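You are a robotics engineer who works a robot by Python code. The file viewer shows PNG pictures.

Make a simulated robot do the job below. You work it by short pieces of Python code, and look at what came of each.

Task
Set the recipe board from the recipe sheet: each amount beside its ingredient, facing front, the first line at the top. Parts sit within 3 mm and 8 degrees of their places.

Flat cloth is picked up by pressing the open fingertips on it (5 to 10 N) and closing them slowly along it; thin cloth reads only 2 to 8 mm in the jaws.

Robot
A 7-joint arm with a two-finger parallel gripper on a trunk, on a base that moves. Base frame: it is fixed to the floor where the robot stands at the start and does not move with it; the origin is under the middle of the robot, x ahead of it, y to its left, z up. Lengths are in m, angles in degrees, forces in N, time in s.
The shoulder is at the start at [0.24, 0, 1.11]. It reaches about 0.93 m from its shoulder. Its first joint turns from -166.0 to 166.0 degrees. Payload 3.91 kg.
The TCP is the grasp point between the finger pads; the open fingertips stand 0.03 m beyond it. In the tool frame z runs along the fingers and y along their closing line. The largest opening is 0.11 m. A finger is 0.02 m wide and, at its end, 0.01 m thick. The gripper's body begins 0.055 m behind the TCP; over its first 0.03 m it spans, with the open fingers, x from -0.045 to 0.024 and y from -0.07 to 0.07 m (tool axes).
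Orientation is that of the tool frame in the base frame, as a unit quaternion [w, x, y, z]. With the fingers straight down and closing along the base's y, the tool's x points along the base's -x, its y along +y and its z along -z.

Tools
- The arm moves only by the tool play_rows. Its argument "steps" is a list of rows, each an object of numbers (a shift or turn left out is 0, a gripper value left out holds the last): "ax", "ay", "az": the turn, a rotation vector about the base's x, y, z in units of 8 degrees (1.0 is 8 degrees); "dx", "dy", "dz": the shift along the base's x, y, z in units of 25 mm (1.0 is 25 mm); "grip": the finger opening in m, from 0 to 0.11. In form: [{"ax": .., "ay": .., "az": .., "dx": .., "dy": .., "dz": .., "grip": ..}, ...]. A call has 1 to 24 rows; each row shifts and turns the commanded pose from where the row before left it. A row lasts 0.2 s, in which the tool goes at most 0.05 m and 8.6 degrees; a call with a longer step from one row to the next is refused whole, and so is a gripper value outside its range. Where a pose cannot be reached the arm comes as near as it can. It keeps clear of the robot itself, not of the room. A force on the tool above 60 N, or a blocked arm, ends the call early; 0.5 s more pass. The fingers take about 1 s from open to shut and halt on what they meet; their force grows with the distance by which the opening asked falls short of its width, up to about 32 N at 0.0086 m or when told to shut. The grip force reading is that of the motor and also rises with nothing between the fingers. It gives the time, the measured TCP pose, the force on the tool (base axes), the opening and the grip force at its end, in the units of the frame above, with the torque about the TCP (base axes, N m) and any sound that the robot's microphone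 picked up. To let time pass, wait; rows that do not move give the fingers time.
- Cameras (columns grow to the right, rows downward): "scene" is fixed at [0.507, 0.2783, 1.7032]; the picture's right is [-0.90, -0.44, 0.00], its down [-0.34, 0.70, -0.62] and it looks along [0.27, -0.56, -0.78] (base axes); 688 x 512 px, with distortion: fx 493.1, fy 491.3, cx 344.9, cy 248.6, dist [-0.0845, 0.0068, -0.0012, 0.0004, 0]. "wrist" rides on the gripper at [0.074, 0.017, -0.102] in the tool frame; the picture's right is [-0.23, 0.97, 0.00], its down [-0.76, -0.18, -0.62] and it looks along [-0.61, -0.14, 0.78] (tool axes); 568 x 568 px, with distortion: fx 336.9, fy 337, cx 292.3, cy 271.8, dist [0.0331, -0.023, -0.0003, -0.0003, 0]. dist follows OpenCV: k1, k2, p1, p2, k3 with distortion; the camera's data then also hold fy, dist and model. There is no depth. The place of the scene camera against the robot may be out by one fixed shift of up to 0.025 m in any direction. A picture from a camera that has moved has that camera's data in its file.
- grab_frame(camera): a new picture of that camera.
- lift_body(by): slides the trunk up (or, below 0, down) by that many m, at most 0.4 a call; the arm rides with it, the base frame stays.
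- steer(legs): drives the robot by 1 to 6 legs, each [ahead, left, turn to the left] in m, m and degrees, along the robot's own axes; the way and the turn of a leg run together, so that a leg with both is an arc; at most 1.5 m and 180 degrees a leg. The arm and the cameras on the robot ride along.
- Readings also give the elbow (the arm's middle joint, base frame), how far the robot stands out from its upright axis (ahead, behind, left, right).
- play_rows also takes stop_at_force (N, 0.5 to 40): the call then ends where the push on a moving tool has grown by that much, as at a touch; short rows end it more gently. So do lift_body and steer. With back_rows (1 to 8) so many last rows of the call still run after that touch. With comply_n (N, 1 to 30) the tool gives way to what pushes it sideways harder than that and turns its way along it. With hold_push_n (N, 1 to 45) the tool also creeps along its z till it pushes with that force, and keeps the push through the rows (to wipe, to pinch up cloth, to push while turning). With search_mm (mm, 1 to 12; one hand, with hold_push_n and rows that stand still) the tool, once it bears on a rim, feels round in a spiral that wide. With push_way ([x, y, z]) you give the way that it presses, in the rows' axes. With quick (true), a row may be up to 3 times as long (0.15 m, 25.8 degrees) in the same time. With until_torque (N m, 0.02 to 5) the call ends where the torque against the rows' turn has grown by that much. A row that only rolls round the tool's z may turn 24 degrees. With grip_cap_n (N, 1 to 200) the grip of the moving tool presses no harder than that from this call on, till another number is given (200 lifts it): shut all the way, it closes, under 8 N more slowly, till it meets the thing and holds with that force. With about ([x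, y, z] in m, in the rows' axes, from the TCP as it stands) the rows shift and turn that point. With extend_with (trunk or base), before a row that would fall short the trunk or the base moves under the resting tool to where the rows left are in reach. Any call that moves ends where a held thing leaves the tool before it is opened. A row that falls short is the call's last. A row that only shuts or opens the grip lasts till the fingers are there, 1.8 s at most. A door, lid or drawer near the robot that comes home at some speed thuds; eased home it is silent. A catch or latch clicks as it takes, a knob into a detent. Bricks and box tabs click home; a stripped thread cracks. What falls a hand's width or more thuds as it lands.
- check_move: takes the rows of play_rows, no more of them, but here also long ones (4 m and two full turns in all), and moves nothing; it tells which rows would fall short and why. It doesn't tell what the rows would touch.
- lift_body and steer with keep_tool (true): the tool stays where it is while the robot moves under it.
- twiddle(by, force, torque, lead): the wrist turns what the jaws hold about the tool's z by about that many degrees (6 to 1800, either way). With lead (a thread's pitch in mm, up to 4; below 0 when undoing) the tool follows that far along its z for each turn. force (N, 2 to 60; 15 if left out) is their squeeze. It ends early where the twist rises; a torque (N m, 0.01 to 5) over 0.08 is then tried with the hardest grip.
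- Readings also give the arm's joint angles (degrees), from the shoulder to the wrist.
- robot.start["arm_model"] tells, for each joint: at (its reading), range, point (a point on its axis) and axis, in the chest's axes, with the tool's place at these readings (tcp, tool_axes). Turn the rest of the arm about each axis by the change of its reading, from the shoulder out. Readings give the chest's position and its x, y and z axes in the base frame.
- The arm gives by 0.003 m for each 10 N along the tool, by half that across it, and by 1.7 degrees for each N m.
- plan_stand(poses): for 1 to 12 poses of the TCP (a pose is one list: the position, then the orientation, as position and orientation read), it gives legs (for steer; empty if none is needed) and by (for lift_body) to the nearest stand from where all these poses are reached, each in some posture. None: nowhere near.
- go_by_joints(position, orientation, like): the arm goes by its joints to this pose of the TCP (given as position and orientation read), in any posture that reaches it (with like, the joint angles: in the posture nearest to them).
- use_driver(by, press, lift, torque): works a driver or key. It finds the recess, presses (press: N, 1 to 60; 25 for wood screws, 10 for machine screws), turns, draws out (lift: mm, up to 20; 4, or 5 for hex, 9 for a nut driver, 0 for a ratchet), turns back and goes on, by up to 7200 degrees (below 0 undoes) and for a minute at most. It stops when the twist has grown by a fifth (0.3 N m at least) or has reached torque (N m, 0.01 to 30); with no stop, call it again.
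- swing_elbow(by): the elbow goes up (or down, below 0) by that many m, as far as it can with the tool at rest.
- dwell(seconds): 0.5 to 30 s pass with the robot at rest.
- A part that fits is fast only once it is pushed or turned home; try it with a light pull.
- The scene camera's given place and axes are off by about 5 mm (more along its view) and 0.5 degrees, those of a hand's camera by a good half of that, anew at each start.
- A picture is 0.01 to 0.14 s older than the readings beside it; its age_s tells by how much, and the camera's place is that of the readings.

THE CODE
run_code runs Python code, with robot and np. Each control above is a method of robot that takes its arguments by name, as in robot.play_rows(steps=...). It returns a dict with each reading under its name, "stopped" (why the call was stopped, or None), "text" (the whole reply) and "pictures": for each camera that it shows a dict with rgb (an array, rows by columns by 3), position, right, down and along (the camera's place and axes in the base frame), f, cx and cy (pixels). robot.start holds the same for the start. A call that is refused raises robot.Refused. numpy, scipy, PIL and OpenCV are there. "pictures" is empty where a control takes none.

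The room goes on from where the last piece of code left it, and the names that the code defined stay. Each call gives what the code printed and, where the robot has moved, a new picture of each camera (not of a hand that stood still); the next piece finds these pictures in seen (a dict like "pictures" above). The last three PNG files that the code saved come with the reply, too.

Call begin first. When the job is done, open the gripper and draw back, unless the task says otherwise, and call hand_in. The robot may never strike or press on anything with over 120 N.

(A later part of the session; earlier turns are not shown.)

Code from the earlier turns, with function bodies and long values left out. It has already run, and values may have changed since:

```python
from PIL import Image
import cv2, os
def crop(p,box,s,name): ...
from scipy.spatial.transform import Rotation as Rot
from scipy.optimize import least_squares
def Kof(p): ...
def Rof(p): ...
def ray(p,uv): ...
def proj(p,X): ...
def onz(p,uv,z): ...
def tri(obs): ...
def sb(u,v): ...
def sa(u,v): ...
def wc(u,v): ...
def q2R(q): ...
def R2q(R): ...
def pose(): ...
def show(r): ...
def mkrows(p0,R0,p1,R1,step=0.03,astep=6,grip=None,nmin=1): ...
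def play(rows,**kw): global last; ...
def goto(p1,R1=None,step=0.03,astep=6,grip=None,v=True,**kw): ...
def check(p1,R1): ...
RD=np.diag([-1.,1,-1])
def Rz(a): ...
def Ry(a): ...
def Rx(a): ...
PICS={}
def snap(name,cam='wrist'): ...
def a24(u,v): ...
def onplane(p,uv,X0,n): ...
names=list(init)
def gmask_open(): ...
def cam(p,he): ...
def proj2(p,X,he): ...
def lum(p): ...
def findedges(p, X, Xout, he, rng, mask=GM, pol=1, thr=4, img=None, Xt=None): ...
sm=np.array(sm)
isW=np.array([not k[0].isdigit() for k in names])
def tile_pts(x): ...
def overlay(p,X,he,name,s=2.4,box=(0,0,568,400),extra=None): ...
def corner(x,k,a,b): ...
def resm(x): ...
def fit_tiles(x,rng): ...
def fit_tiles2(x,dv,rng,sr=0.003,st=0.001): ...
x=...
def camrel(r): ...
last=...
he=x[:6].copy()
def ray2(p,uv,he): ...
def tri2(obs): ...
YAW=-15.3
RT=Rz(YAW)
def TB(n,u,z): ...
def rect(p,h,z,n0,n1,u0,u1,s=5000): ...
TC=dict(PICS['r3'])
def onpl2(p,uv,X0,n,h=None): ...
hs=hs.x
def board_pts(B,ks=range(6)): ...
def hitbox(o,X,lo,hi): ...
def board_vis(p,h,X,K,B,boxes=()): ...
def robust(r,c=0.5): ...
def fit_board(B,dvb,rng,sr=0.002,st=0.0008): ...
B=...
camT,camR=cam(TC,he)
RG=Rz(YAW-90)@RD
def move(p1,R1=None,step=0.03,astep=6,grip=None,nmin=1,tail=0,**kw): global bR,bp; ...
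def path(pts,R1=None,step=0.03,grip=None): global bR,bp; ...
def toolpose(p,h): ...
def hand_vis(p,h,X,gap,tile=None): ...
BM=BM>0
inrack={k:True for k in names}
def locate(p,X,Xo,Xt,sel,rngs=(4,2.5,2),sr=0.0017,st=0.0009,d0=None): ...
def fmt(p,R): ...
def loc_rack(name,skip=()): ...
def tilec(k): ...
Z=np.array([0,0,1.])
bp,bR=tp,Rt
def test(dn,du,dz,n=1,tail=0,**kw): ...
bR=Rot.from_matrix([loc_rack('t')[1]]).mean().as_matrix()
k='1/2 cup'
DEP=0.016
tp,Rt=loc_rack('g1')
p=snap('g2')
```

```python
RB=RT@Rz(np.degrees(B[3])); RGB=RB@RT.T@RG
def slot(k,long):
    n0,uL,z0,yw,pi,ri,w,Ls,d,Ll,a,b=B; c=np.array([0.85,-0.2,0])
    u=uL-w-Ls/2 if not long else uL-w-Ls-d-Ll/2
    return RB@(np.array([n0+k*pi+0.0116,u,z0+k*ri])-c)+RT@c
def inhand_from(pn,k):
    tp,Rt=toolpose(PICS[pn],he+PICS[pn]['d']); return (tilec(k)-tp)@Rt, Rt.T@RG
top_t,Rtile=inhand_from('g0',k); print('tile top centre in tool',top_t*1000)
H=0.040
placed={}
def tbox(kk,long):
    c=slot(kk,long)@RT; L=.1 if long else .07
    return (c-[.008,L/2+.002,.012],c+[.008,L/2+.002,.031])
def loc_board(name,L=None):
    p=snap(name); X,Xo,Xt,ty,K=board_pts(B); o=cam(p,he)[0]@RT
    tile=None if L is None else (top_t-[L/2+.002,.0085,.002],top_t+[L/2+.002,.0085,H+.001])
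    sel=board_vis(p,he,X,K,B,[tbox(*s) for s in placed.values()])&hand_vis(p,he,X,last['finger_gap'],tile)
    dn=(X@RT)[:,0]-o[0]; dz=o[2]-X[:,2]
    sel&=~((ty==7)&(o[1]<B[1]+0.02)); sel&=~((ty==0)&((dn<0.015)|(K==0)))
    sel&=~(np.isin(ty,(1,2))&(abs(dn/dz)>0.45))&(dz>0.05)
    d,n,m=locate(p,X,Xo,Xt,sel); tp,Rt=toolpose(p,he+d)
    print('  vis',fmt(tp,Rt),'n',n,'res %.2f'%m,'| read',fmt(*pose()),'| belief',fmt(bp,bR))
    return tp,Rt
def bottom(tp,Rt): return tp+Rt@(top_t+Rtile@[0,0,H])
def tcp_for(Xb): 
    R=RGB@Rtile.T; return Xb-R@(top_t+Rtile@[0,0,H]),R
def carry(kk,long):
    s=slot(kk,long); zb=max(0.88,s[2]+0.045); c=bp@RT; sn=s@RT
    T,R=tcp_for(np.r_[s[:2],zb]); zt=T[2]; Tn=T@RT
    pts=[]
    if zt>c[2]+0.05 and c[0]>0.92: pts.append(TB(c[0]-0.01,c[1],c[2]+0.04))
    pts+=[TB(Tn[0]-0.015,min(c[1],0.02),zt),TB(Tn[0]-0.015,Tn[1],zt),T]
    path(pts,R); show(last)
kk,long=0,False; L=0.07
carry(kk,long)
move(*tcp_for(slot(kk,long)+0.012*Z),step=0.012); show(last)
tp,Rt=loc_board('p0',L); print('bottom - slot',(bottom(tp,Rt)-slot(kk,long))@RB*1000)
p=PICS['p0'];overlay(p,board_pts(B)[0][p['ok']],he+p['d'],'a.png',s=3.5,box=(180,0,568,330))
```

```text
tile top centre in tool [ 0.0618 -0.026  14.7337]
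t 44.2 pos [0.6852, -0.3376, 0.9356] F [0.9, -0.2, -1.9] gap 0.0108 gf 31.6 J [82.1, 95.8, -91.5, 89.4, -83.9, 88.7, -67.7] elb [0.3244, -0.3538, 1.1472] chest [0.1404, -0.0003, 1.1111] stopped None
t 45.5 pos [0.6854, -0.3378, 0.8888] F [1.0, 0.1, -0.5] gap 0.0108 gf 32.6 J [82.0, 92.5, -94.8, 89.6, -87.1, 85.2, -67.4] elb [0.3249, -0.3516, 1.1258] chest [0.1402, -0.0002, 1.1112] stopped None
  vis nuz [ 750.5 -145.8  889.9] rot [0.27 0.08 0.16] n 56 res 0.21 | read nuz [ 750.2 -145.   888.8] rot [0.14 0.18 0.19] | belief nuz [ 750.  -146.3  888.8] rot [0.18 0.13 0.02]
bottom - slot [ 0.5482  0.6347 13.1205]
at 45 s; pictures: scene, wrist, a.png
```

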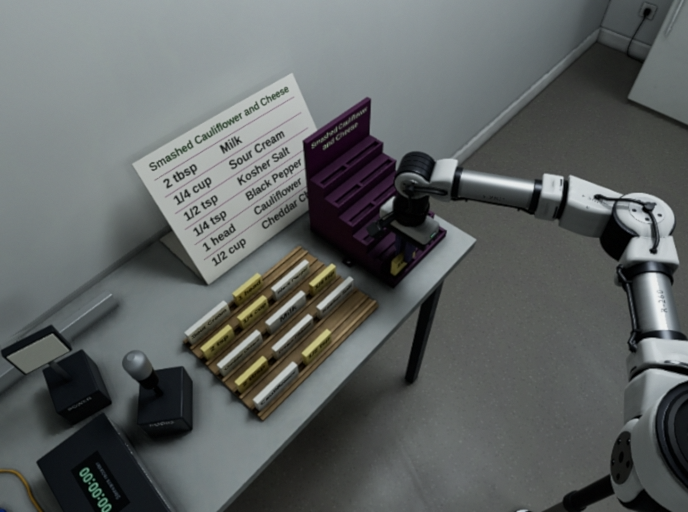

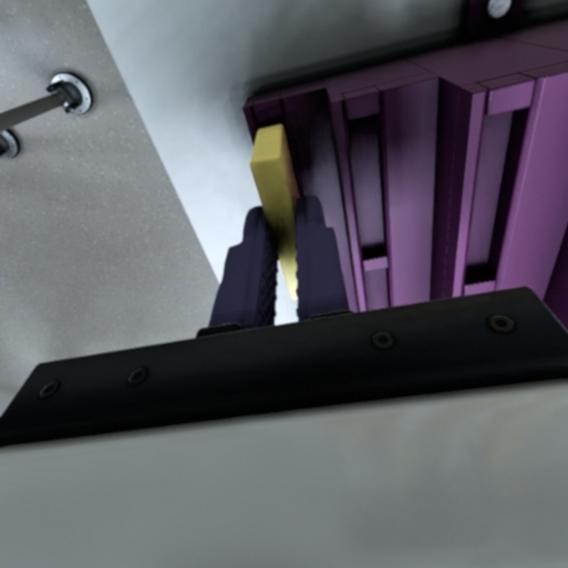

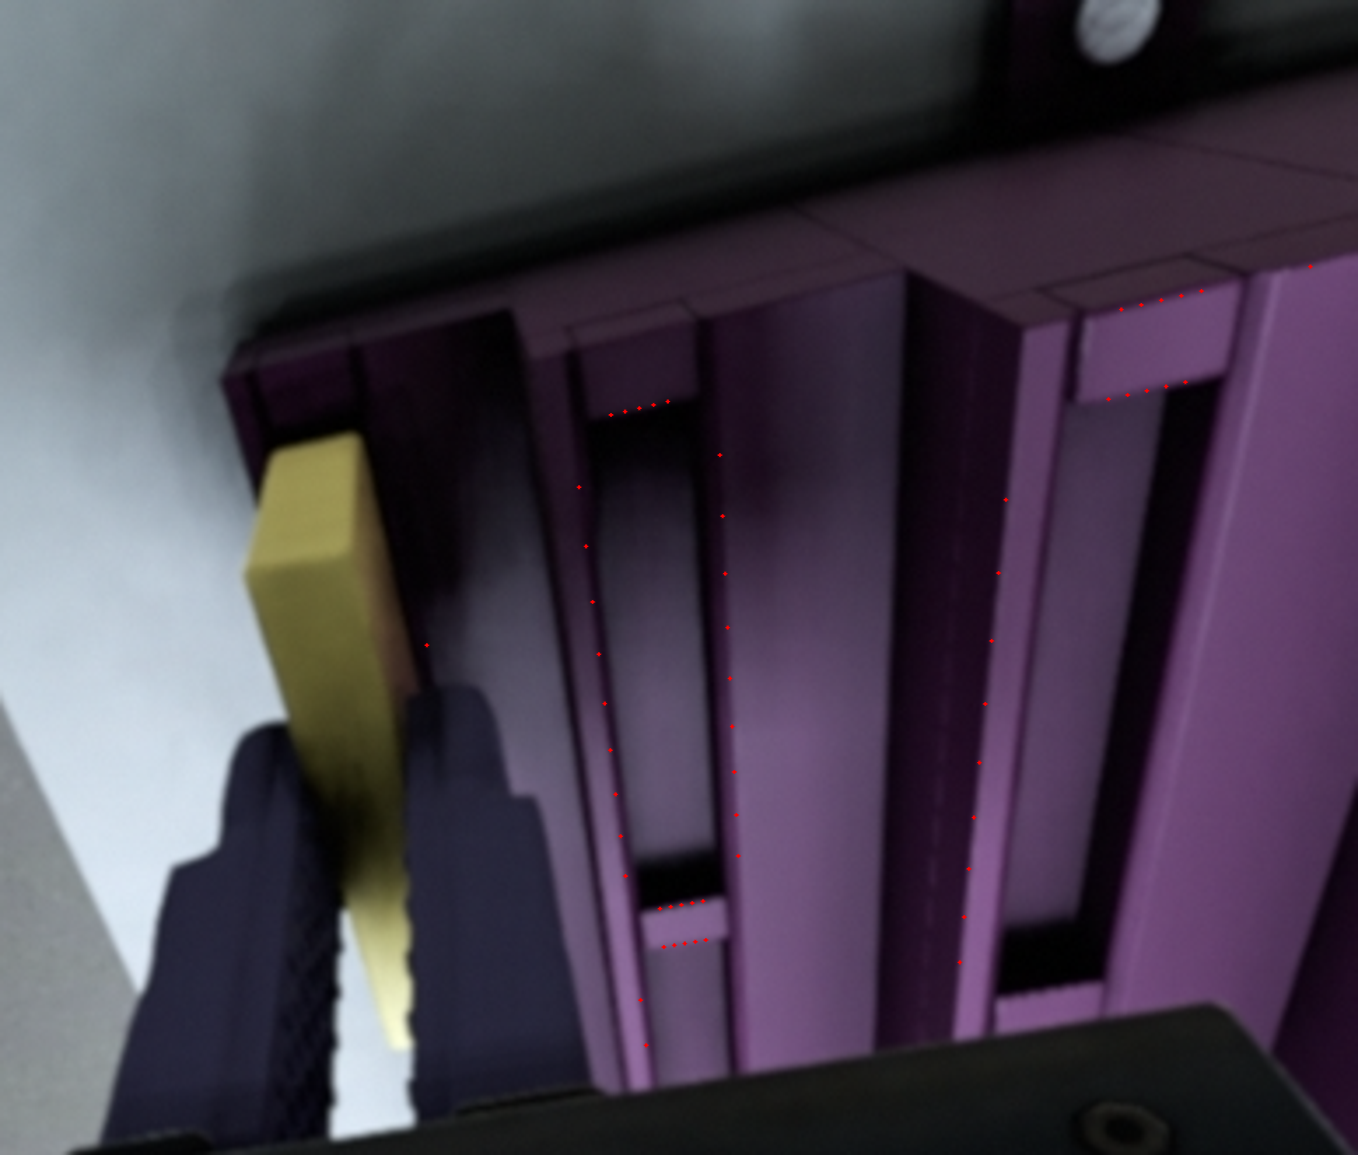

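```python
def locate(p,X,Xo,Xt,sel,rngs=(4,2.5,2),sr=0.0017,st=0.0009,d0=None,thr=1.8):
    d=np.zeros(6) if d0 is None else d0
    for rng in rngs:
        ok,e,n,b=findedges(p,X,Xo,he+d,rng,mask=BM,Xt=Xt,thr=thr); ok&=sel
        f=lambda d:((proj2(p,X[ok],he+d)-e[ok])*n[ok]).sum(1)
        d=least_squares(lambda d:np.r_[robust(f(d))*0.7,d[:3]/sr,d[3:]/st],d,x_scale=1e-3).x
    p['d']=d;p['ok']=ok;p['e']=e;p['res']=f(d)
    return d,ok.sum(),np.median(abs(f(d)))
def tile_wire(L):
    s=np.linspace(-1,1,5);E=[]
    for y in s: E+=[(L/2,y*.006,0),(L/2,y*.006,H),(-L/2,y*.006,0)]
    for t in np.linspace(0,1,6): E+=[(L/2,.006,H*t),(L/2,-.006,H*t),(L/2-t*L,-.006,0),(L/2-t*L,.006,H)]
    return top_t+np.array(E)@Rtile.T
def endcheck(p,L):
    TCp=dict(TC);TCp['rgb']=p['rgb'];TCp.pop('L',None)
    Y=top_t+np.array([(L/2,y,H) for y in np.linspace(-.003,.003,5)])@Rtile.T
    ok,e,n,b=findedges(TCp,Y,Y+[.001,0,0],he,5,mask=None,Xt=Y+[0,.001,0])
    return np.mean([onpl2(TCp,q,Y[2],[0,0,1])[0]-Y[2][0] for q in e[ok]])*1000 if ok.any() else None
def pic_align(name,L,kk,long,fn='a.png'):
    p=PICS[name];TCp=dict(TC);TCp['rgb']=(255*(p['rgb']/255.)**0.6).astype(np.uint8)
    s=slot(kk,long);Ls=B[9] if long else B[7]
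    W_=np.array([s+RB@[a*.0068,b*Ls/2,0] for a in np.linspace(-1,1,5) for b in(1,-1)]+[s+RB@[a*.0068,b*Ls/2,0] for a in(1,-1) for b in np.linspace(-1,1,15)])
    overlay(TCp,tile_wire(L),he,fn,s=5,box=(215,70,355,320),extra=proj2(p,W_,he+p['d']))
print('end check mm',endcheck(PICS['p0'],L))
bp,bR=tp,Rt
move(*tcp_for(slot(kk,long)+0.003*Z),step=0.004,stop_at_force=3); show(last)
tp,Rt=loc_board('p1',L); print('bottom - slot',(bottom(tp,Rt)-slot(kk,long))@RB*1000,endcheck(PICS['p1'],L))
pic_align('p1',L,kk,long)
```

```text
end check mm 0.3238475726367457
t 46.4 pos [0.6845, -0.3405, 0.8796] F [0.0, -0.3, -0.2] gap 0.0108 gf 32.0 J [82.0, 91.8, -95.6, 89.6, -87.9, 84.4, -67.4] elb [0.3219, -0.352, 1.1217] chest [0.1403, -0.0002, 1.1111] stopped None
  vis nuz [ 750.2 -146.5  879.5] rot [0.16 0.06 0.07] n 52 res 0.22 | read nuz [ 750.1 -147.8  879.6] rot [0.14 0.18 0.19] | belief nuz [ 750.  -146.3  879.8] rot [0.18 0.13 0.02]
bottom - slot [ 0.2698 -0.2302  2.6802] 0.20148883552069674
at 46 s; pictures: scene, wrist, a.png
```

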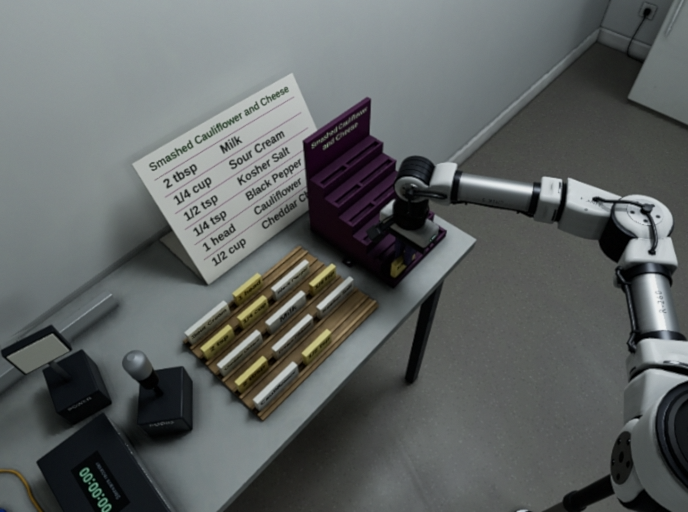

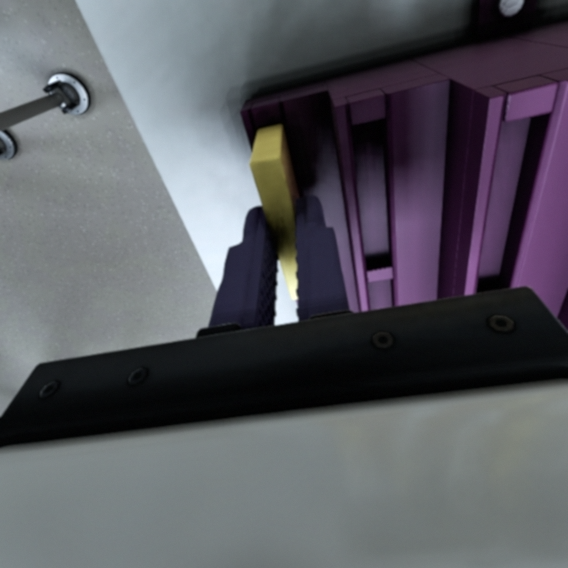

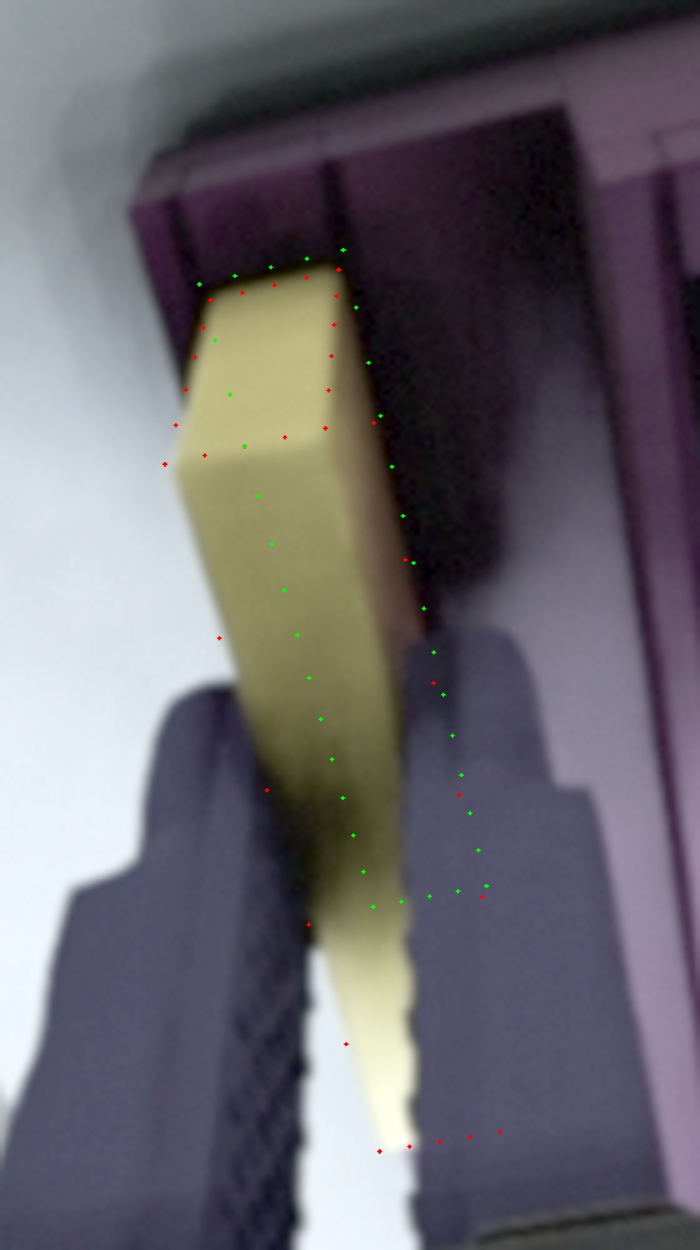

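```python
move(bp-0.018*Z,step=0.001,stop_at_force=3); show(last); print(last['ft_torque'])
tp,Rt=loc_board('p2',L); print('bottom - slot',(bottom(tp,Rt)-slot(kk,long))@RB*1000,endcheck(PICS['p2'],L))
pic_align('p2',L,kk,long)
```

```text
STOPPED stopped in row 17: the force on the tool changed by as much as was asked; the commanded pose now lies on the row's line, as far along as the tool got
t 50.3 pos [0.6843, -0.3381, 0.8677] F [-0.1, 0.3, -0.2] gap 0.0108 gf 31.7 J [81.9, 91.0, -96.5, 89.5, -88.7, 83.5, -67.4] elb [0.3214, -0.3533, 1.1126] chest [0.1402, -0.0002, 1.1111] stopped stopped in row 17: the force on the tool changed by as much as was asked; the commanded pose now lies on the row's line, as far along as the tool got
[0.04, 0.02, 0.01]
  vis nuz [ 749.7 -146.4  867.1] rot [0.2  0.12 0.1 ] n 41 res 0.34 | read nuz [ 749.3 -145.5  867.7] rot [0.23 0.11 0.19] | belief nuz [ 749.3 -145.5  867.7] rot [0.23 0.11 0.19]
bottom - slot [-0.2197 -0.0303 -9.6868] -2.2700060719168595
at 50 s; pictures: scene, wrist, a.png
```

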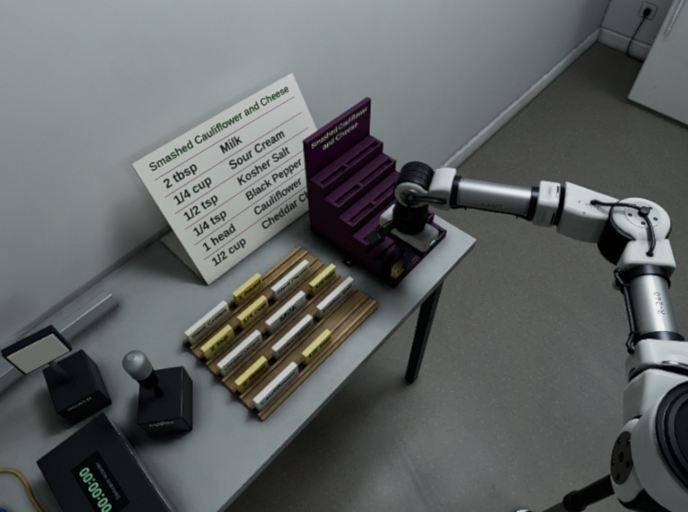

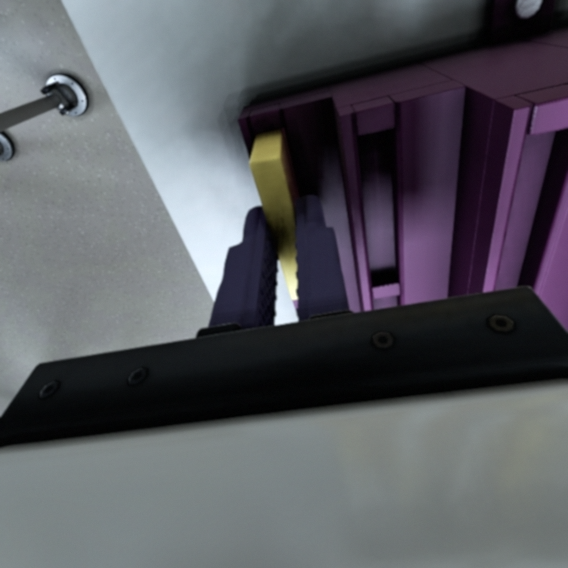

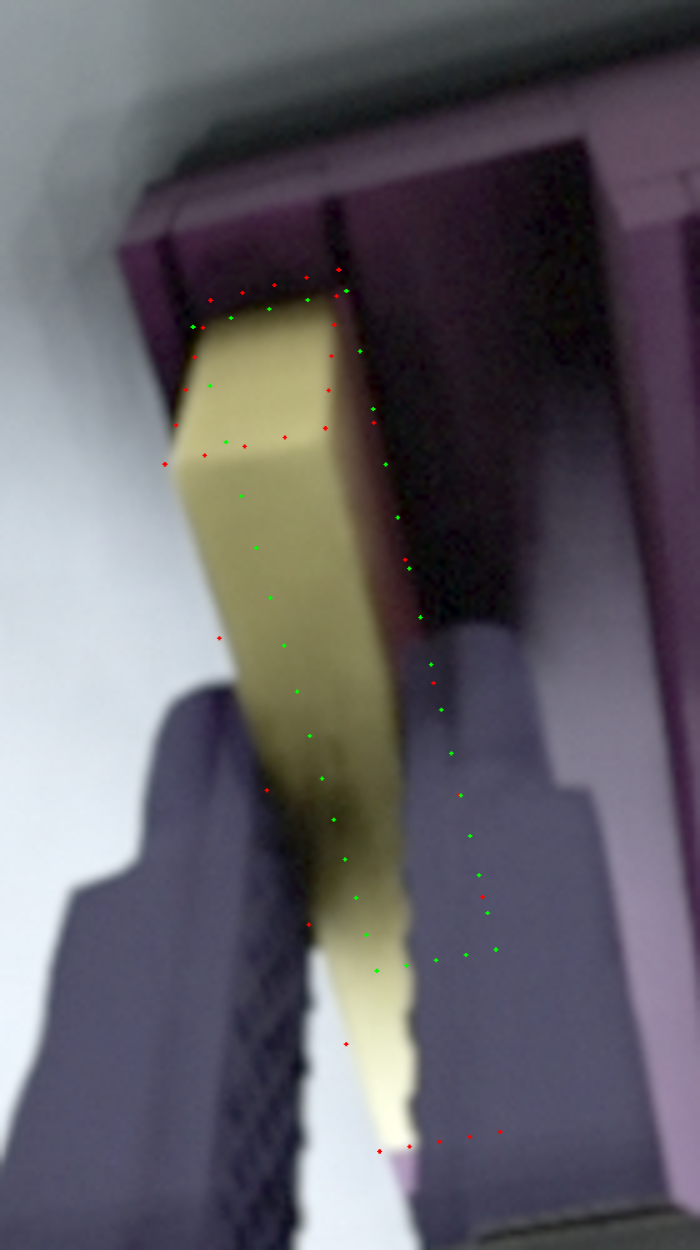

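```python
def release(k,kk,long,g=0.019):
    play([dict(grip=g)]); show(last)
    move(bp+0.024*Z,step=0.008); placed[k]=(kk,long)
    move(bp+0.03*Z+TB(-0.012,0,0),step=0.02)
bp,bR=tp,Rt
release('1/2 cup',0,False); show(last)
p=snap('d0'); crop(p,(150,0,568,330),3,'a.png')
def to_rack(k,zh=0.045):
    c=bp@RT; t=tilec(k)@RT; z=max(c[2],0.93)
    path([TB(c[0],0.0,z),TB(t[0],t[1],0.93),TB(t[0],t[1],t[2]+zh)],RG,grip=0.028); show(last)
k='Cheddar Cheese'
to_rack(k,0.08)
```

```text
t 51.1 pos [0.6842, -0.3381, 0.8676] F [0.9, 0.0, 0.1] gap 0.0187 gf 0.0 J [81.9, 90.9, -96.5, 89.5, -88.7, 83.5, -67.4] elb [0.3214, -0.3533, 1.1126] chest [0.1402, -0.0002, 1.1111] stopped None
t 53.1 pos [0.6738, -0.3365, 0.9213] F [-0.1, -0.4, 0.9] gap 0.0187 gf 0.1 J [84.1, 95.1, -92.7, 92.4, -84.8, 87.1, -66.8] elb [0.3106, -0.3535, 1.141] chest [0.1402, -0.0002, 1.1111] stopped None
t 57.0 pos [0.8843, -0.0084, 0.928] F [-0.3, -0.7, -0.2] gap 0.0276 gf 0.0 J [33.4, 95.2, -94.3, 65.5, -83.3, 88.2, -43.1] elb [0.56, -0.1672, 1.1425] chest [0.1402, -0.0002, 1.1111] stopped None
at 57 s; pictures: scene, wrist, a.png
```

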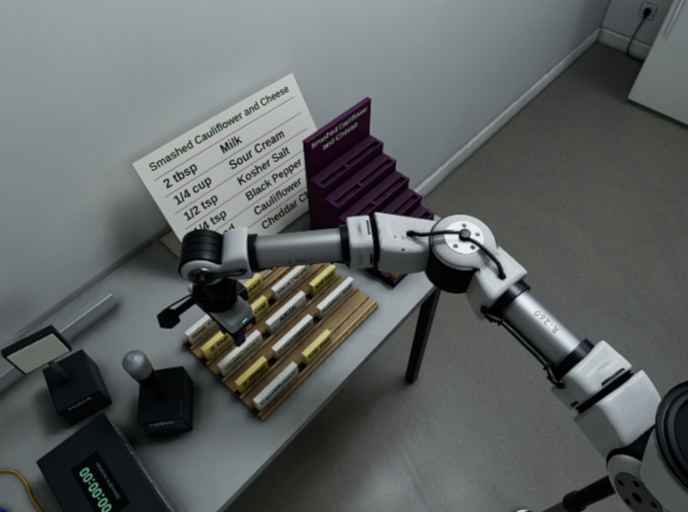

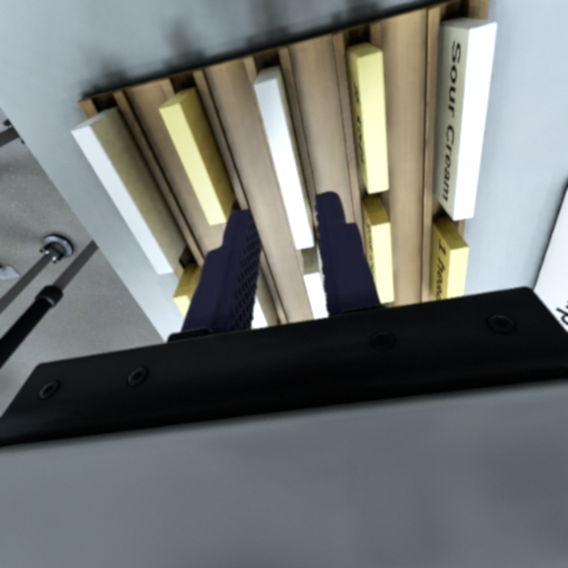

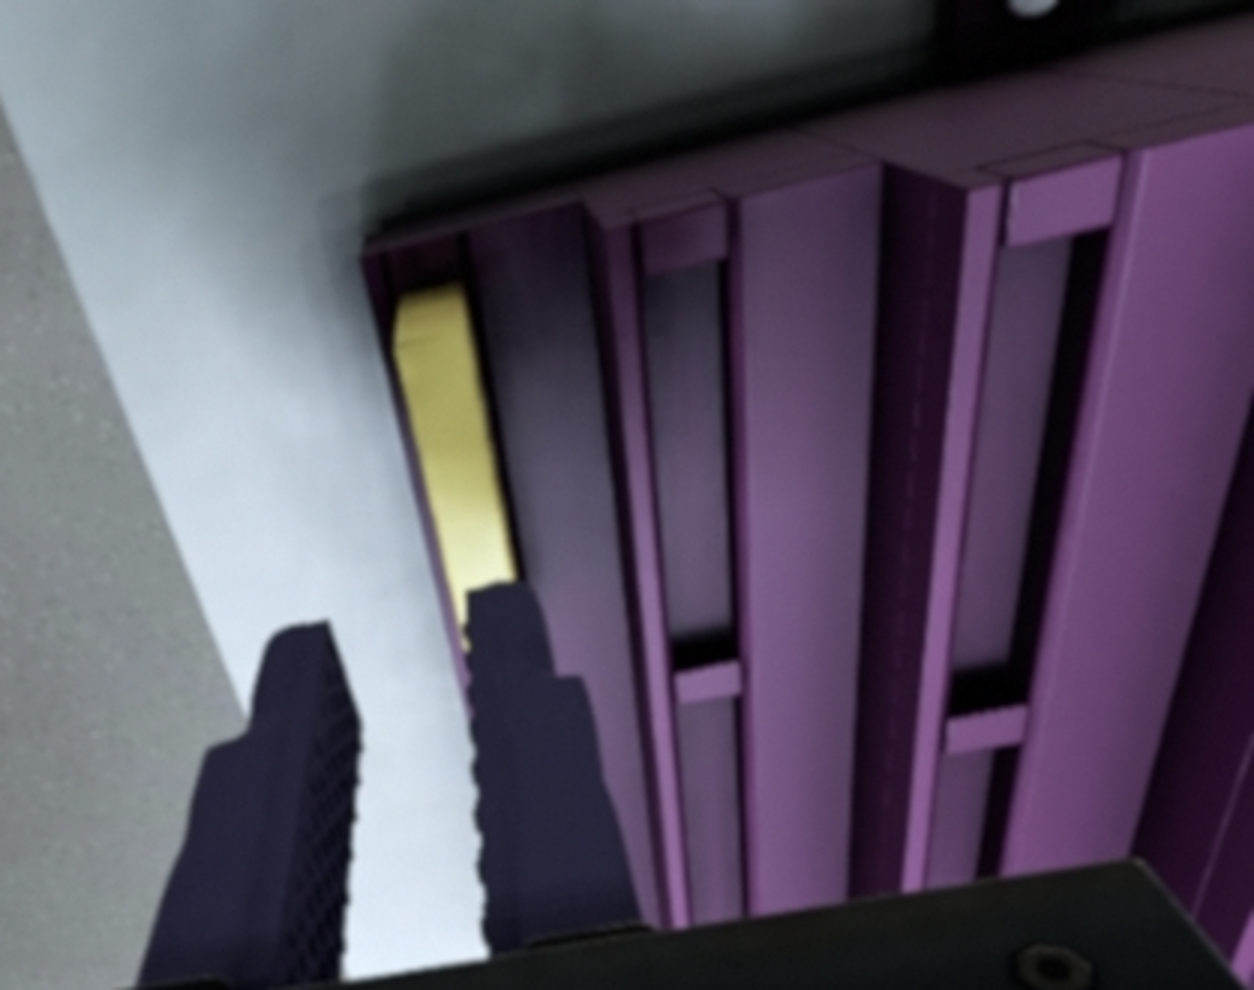

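```python
Sx=seen['scene']; crop(Sx,(100,260,300,440),6,'a.png')
cn=(bp+bR@camT)@RT; print('lens',cn, proj2(Sx,bp+bR@camT,hs))
for uv in[(157,316),(161,326),(170,329)]:
    print([np.round(onpl2(Sx,uv,[0,0,z],[0,0,1],hs)@RT,3) for z in(cn[2],cn[2]+.02,cn[2]+.04)])
print('mic edge',[np.round(onpl2(Sx,uv,[0,0,.986],[0,0,1],hs)@RT,3) for uv in[(150,358),(146,352),(122,366),(137,350)]])
```

```text
lens [0.8735 0.3016 1.0344] [[172.3039 317.9763]]
[array([0.894, 0.316, 1.034]), array([0.88 , 0.319, 1.054]), array([0.865, 0.321, 1.074])]
[array([0.875, 0.322, 1.034]), array([0.861, 0.325, 1.054]), array([0.847, 0.327, 1.074])]
[array([0.86 , 0.316, 1.034]), array([0.847, 0.319, 1.054]), array([0.833, 0.321, 1.074])]
mic edge [array([0.874, 0.362, 0.986]), array([0.887, 0.361, 0.986]), array([0.896, 0.401, 0.986]), array([0.901, 0.368, 0.986])]
at 57 s; pictures: a.png
```

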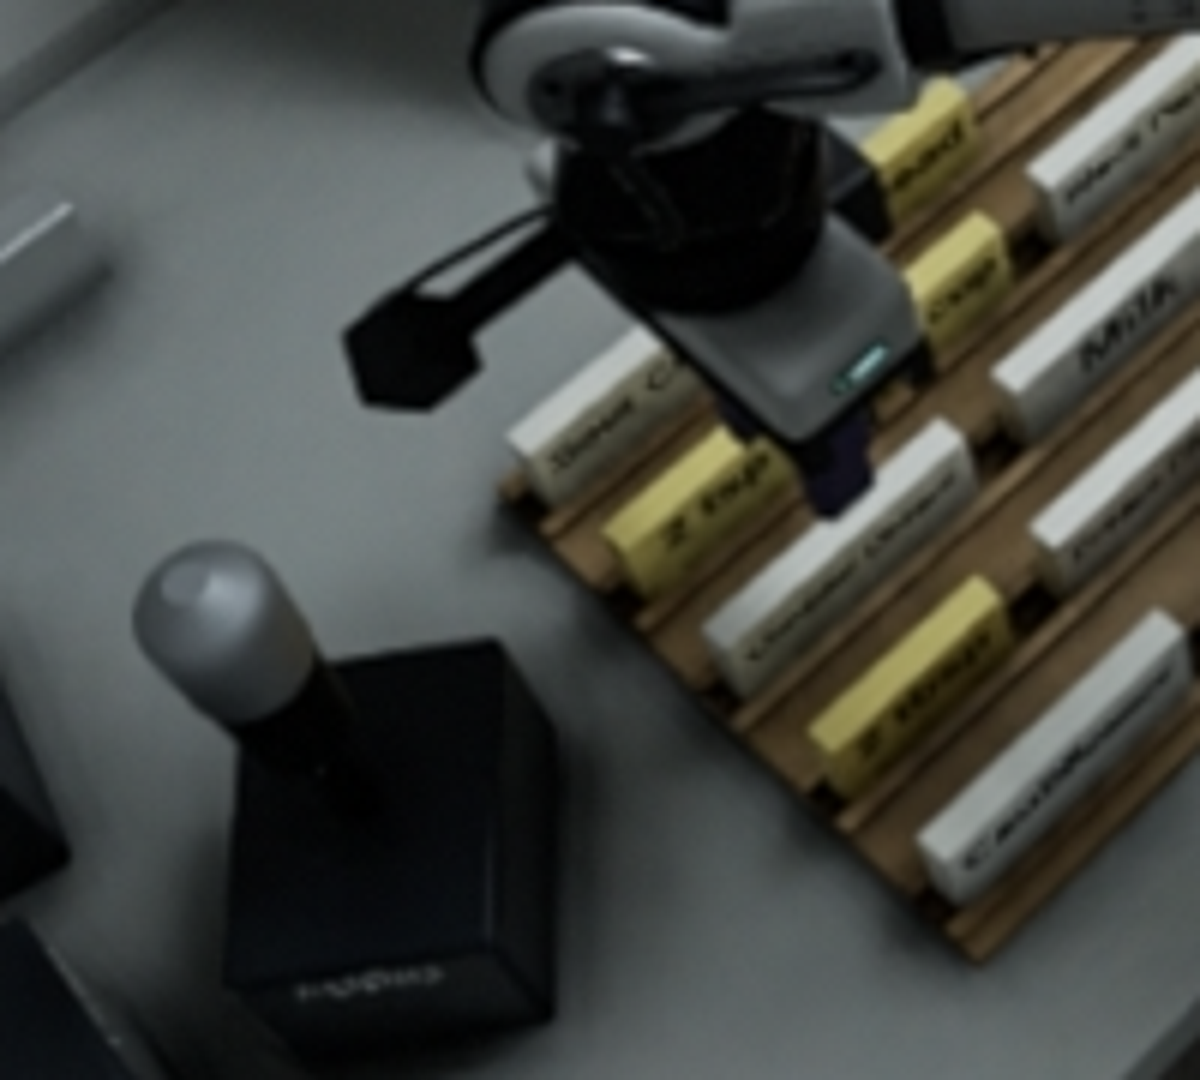

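```python
def blend(tp,Rt,wr=0.6):
    global bp,bR
    bp=tp; bR=Rot.from_rotvec(wr*Rot.from_matrix(Rt@bR.T).as_rotvec()).as_matrix()@bR
def pick(k_,dep=0.016):
    global top_t,Rtile,L,k
    k=k_; L=0.1 if isW[names.index(k)] else 0.07
    T=tilec(k)+0.042*Z
    if np.linalg.norm(bp-T)>0.004: move(T,RG,step=0.015)
    tp,Rt=loc_rack('h'); assert np.linalg.norm(tp-bp)<0.004
    blend(tp,Rt)
    r=move(tilec(k)+(0.03-dep)*Z,RG,step=0.005,stop_at_force=6); assert not r['stopped']
    tp,Rt=loc_rack('g0'); top_t,Rtile=inhand_from('g0',k); print('  in hand',top_t*1000)
    assert abs(top_t[1])<0.0015
    top_t[1]=0.0003
    # pads square the tile about the tool's x and z; only its pitch stays
    Rtile=Rot.from_rotvec([0,Rot.from_matrix(Rtile).as_rotvec()[1],0]).as_matrix()
    play([dict(grip=0.0)]); show(last); assert 0.009<last['finger_gap']<0.013
    r=move(bp+0.015*Z,step=0.004,stop_at_force=6); assert not r['stopped']
    move(bp+0.06*Z,step=0.02); inrack[k]=False
def hover(kk_,long_,hs_=(0.012,0.003)):
    global kk,long,tp,Rt
    kk,long=kk_,long_
    r=move(*tcp_for(slot(kk,long)+hs_[0]*Z),step=0.008,stop_at_force=5); assert not r['stopped']
    tp,Rt=loc_board('p0',L); ec=endcheck(PICS['p0'],L); print('  bottom - slot',(bottom(tp,Rt)-slot(kk,long))@RB*1000,'end',ec)
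    assert np.linalg.norm(tp-bp)<0.004
    blend(tp,Rt)
    r=move(*tcp_for(slot(kk,long)+hs_[1]*Z),step=0.003,stop_at_force=3); assert not r['stopped']
    for i in range(4):
        tp,Rt=loc_board('p1',L); e=(bottom(tp,Rt)-slot(kk,long))@RB; ec=endcheck(PICS['p1'],L); print('  bottom - slot',e*1000,'end',ec)
        if abs(e[0])<0.0007 and abs(e[1])<0.0004: break
        assert abs(e[:2]).max()<0.003
        move(bp-RB@[e[0]*.8,e[1]*.9,0],tail=1)
    pic_align('p1',L,kk,long)
pick('Cheddar Cheese'); carry(0,True); hover(0,True)
```

```text
vis nuz [852.8 226.  890.5] rot [0.2  0.21 0.16] n 152 res 0.56 | read nuz [852.3 225.6 890.5] rot [0.14 0.18 0.19] | belief nuz [853.6 225.5 890.6] rot [ 0.  0. -0.]
  vis nuz [853.5 224.9 862.9] rot [ 0.17  0.04 -0.42] n 112 res 0.45 | read nuz [853.1 225.7 863.8] rot [ 0.23  0.11 -0.23] | belief nuz [853.6 225.5 862.6] rot [ 0.  0. -0.]
  in hand [ 0.5221  0.1756 14.3497]
t 60.4 pos [0.8824, -0.0075, 0.8637] F [0.0, 0.4, 0.6] gap 0.0111 gf 31.9 J [33.2, 90.3, -97.5, 65.2, -86.4, 83.2, -42.6] elb [0.5601, -0.1661, 1.1079] chest [0.1402, -0.0002, 1.1111] stopped None
t 67.4 pos [0.66, -0.429, 0.9349] F [0.0, 0.3, 0.7] gap 0.0111 gf 31.9 J [84.9, 96.0, -92.8, 78.6, -83.6, 88.7, -80.9] elb [0.3082, -0.3545, 1.1472] chest [0.1404, -0.0005, 1.1093] stopped None
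  vis nuz [ 750.2 -240.3  888.2] rot [-0.05  0.1  -0.33] n 53 res 0.38 | read nuz [ 749.8 -240.1  888.7] rot [-0.18  0.14 -0.23] | belief nuz [ 749.4 -240.6  888.4] rot [ 0.17 -0.   -0.13]
  bottom - slot [ 0.7605  0.0866 11.7575] end 0.47955133473949335
  vis nuz [ 749.7 -239.6  880.1] rot [-0.06  0.11 -0.42] n 52 res 0.42 | read nuz [ 749.2 -240.   879.8] rot [-0.02  0.16 -0.39] | belief nuz [ 749.4 -240.6  879.4] rot [ 0.17 -0.   -0.13]
  bottom - slot [0.2417 0.7713 3.6631] end 0.2870700758116296
  vis nuz [ 748.6 -240.9  880.2] rot [-0.01  0.06 -0.33] n 51 res 0.33 | read nuz [ 747.7 -241.9  881.1] rot [-0.02  0.16 -0.39] | belief nuz [ 749.2 -241.3  879.4] rot [ 0.17 -0.   -0.13]
  bottom - slot [-0.8567 -0.509   3.7703] end 0.226156919804045
  vis nuz [ 749.4 -240.1  879.9] rot [-0.02  0.13 -0.4 ] n 51 res 0.31 | read nuz [ 749.1 -240.6  880.8] rot [ 0.    0.   -0.39] | belief nuz [ 749.9 -240.8  879.4] rot [ 0.17 -0.   -0.13]
  bottom - slot [-0.1245  0.2843  3.5321] end 0.2636582523784514
at 72 s; pictures: scene, wrist, a.png
```

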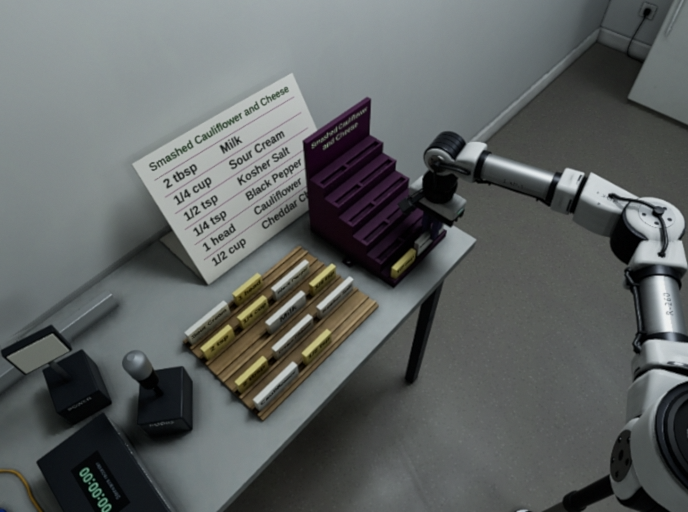

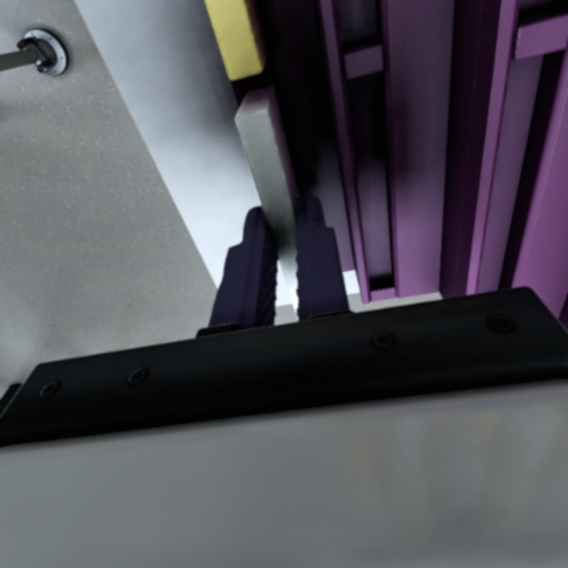

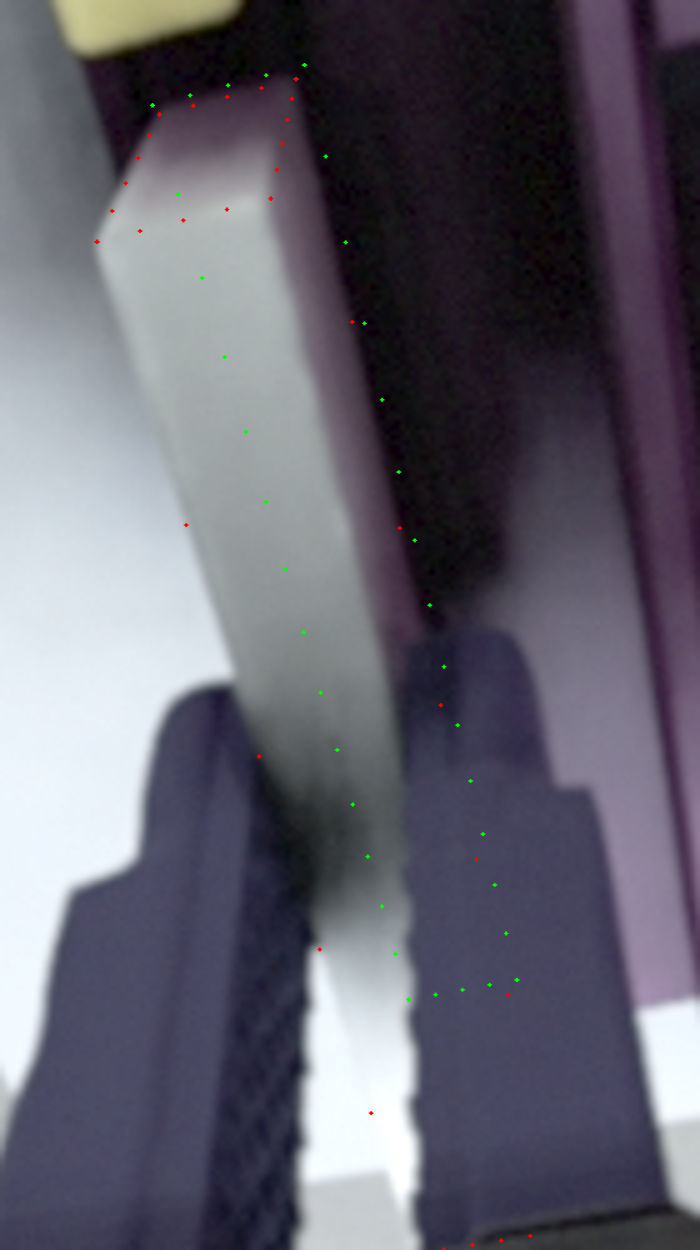

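```python
def insert(maxd=0.018):
    global tp,Rt,bp,bR
    keep=bR; b0=bp.copy()
    r=move(bp-maxd*Z,step=0.001,stop_at_force=3); print('  F',r['wrist_force'],r['ft_torque'])
    bR=keep
    tp,Rt=loc_board('p2',L); e=(bottom(tp,Rt)-slot(kk,long))@RB; print('  seated? bottom - slot',e*1000)
    bp=tp
    return e[2]<-0.0085
ok=insert(); print(ok)
if ok:
    release(k,kk,long); p=snap('d0'); crop(p,(150,0,568,330),3,'a.png')
else: pic_align('p2',L,kk,long)
```

```text
STOPPED stopped in row 18: the force on the tool changed by as much as was asked; the commanded pose now lies on the row's line, as far along as the tool got
  F [-0.3, -0.2, 0.5] [0.04, -0.03, 0.02]
  vis nuz [ 749.8 -240.7  866.4] rot [ 0.09  0.08 -0.37] n 35 res 0.39 | read nuz [ 749.5 -241.1  867.6] rot [ 0.07  0.09 -0.39] | belief nuz [ 749.5 -241.1  867.6] rot [ 0.17 -0.   -0.13]
  seated? bottom - slot [ 0.3403 -0.2526 -9.9997]
True
t 76.7 pos [0.6593, -0.4302, 0.8675] F [0.7, 0.3, -0.2] gap 0.0188 gf 0.1 J [84.7, 91.0, -96.9, 78.4, -87.5, 83.5, -80.9] elb [0.3075, -0.3553, 1.1135] chest [0.1404, -0.0005, 1.1093] stopped None
at 79 s; pictures: scene, wrist, a.png
```

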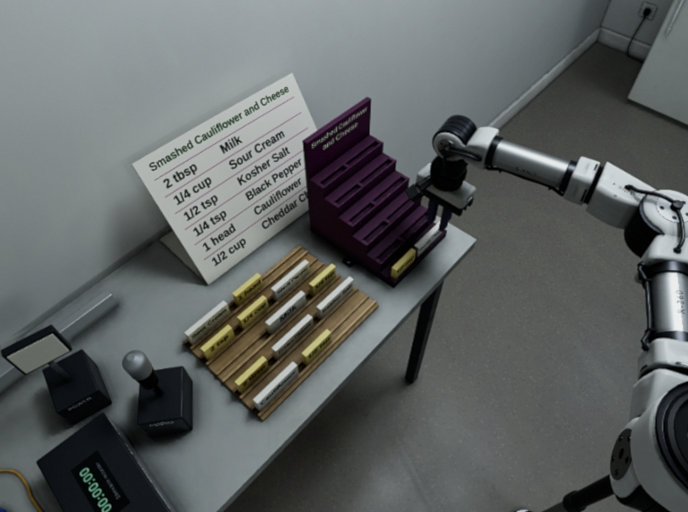

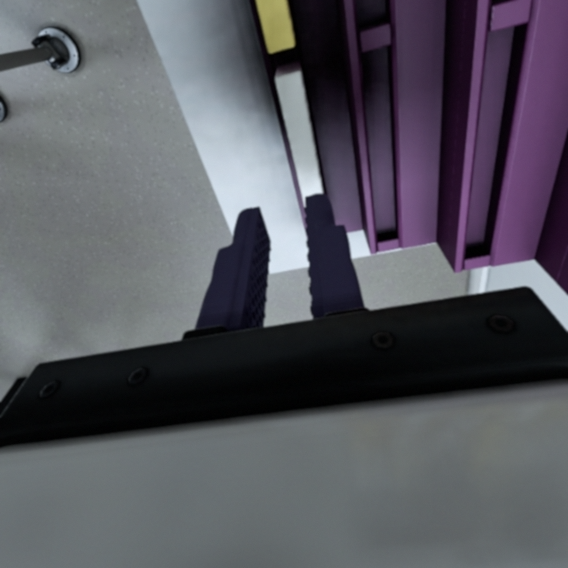

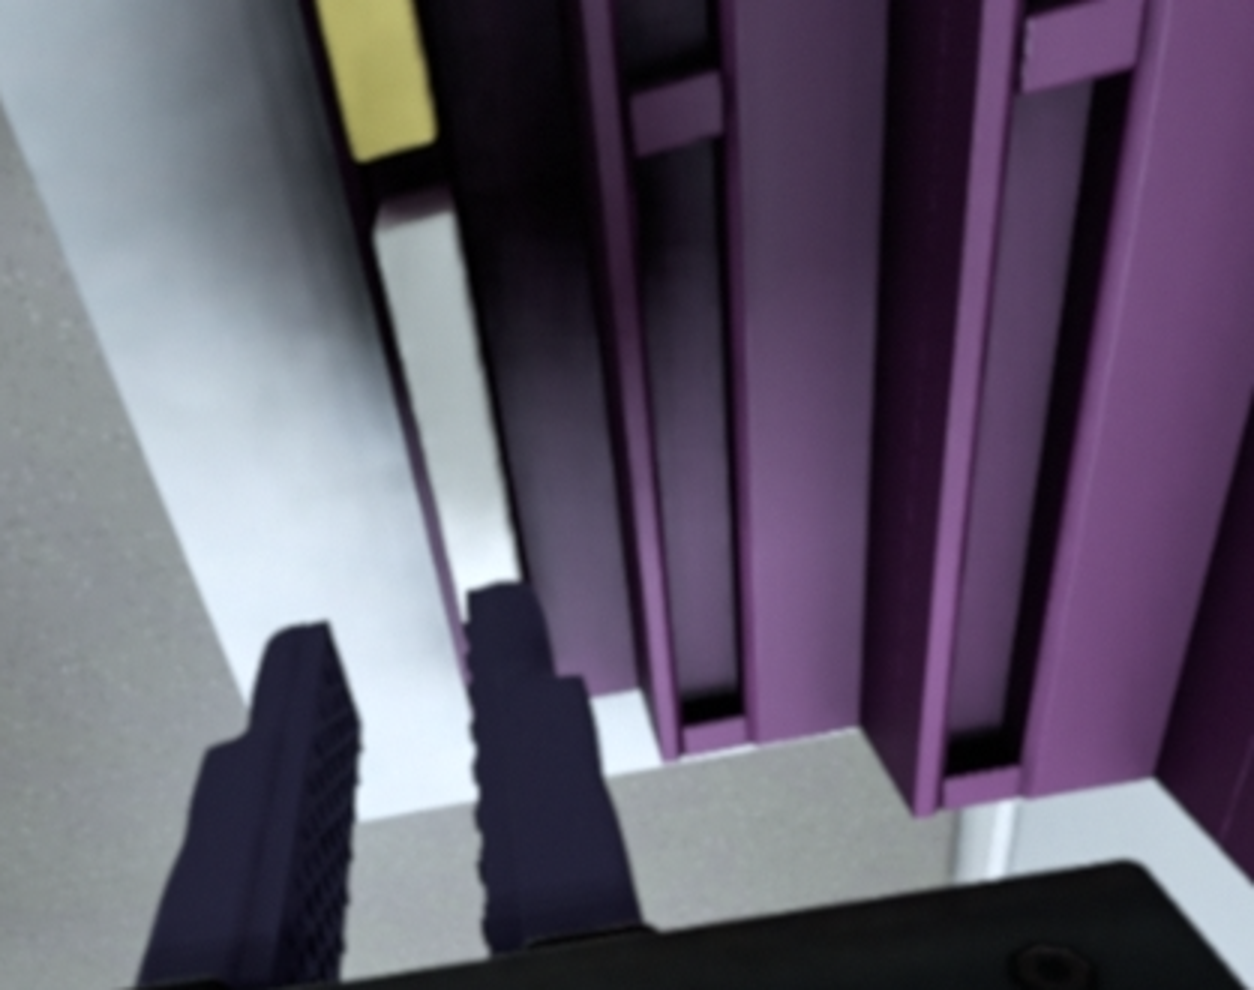

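```python
def do(k_,kk_,long_,dep=0.016):
    to_rack(k_,0.042); pick(k_,dep); carry(kk_,long_); hover(kk_,long_)
    ok=insert(); print('SEATED',k_,ok)
    if ok: release(k,kk,long)
    else: pic_align('p2',L,kk,long,'b.png')
    return ok
do('Cauliflower',1,True)
```

```text
t 83.3 pos [0.7867, 0.0183, 0.8921] F [0.6, 0.9, -0.4] gap 0.028 gf 0.1 J [44.2, 95.0, -96.5, 93.0, -85.2, 83.3, -26.1] elb [0.5243, -0.2258, 1.1357] chest [0.1407, -0.0001, 1.1087] stopped None
  vis nuz [752.6 226.  891.6] rot [ 0.06  0.07 -0.39] n 66 res 0.48 | read nuz [754.  225.2 892.1] rot [-0.02  0.16 -0.3 ] | belief nuz [753.5 225.7 890.6] rot [ 0.  0. -0.]
  vis nuz [752.8 225.3 862.5] rot [0.11 0.16 0.17] n 44 res 0.51 | read nuz [752.3 224.7 862.4] rot [0.14 0.18 0.09] | belief nuz [753.5 225.7 862.6] rot [ 0.  0. -0.]
  in hand [ 0.387   0.7387 13.9265]
t 85.6 pos [0.785, 0.0182, 0.8625] F [0.3, 0.3, -0.1] gap 0.0109 gf 32.3 J [44.0, 92.9, -98.7, 92.7, -87.3, 81.1, -26.6] elb [0.5206, -0.2217, 1.12] chest [0.1406, -0.0001, 1.1087] stopped None
t 92.0 pos [0.6998, -0.4412, 0.9508] F [0.6, 0.3, -1.6] gap 0.0109 gf 32.1 J [77.6, 97.1, -93.0, 67.3, -82.1, 90.2, -85.3] elb [0.3524, -0.3429, 1.1536] chest [0.1409, -0.0001, 1.1087] stopped None
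  vis nuz [ 790.3 -240.2  917.3] rot [0.15 0.12 0.09] n 78 res 0.32 | read nuz [ 790.2 -241.3  917.5] rot [0.16 0.02 0.19] | belief nuz [ 789.3 -240.5  918.1] rot [ 0.11 -0.   -0.13]
  bottom - slot [ 0.9389  0.3189 11.2382] end 0.4869126177328334
  vis nuz [ 789.5 -240.8  909.5] rot [ 0.09  0.08 -0.49] n 65 res 0.31 | read nuz [ 789.5 -241.6  910.6] rot [ 0.23  0.11 -0.39] | belief nuz [ 789.3 -240.5  909.1] rot [ 0.11 -0.   -0.13]
  bottom - slot [ 0.1047 -0.301   3.458 ] end 0.3440214916444209
STOPPED stopped in row 19: the force on the tool changed by as much as was asked; the commanded pose now lies on the row's line, as far along as the tool got
  F [-0.2, 0.6, 0.4] [0.0, 0.02, 0.01]
  vis nuz [ 789.6 -240.6  896. ] rot [ 0.29  0.17 -0.36] n 50 res 0.17 | read nuz [ 789.1 -240.   896.6] rot [ 0.23  0.11 -0.39] | belief nuz [ 789.1 -240.   896.6] rot [ 0.11 -0.   -0.13]
  seated? bottom - slot [  0.1681   0.1015 -10.0615]
SEATED Cauliflower True
t 99.8 pos [0.6978, -0.4397, 0.8966] F [0.5, -0.5, 0.3] gap 0.0193 gf 0.0 J [77.8, 93.2, -95.7, 68.1, -84.7, 86.0, -84.4] elb [0.3511, -0.342, 1.1216] chest [0.1406, -0.0001, 1.1087] stopped None
at 102 s; pictures: scene, wrist, a.png
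```

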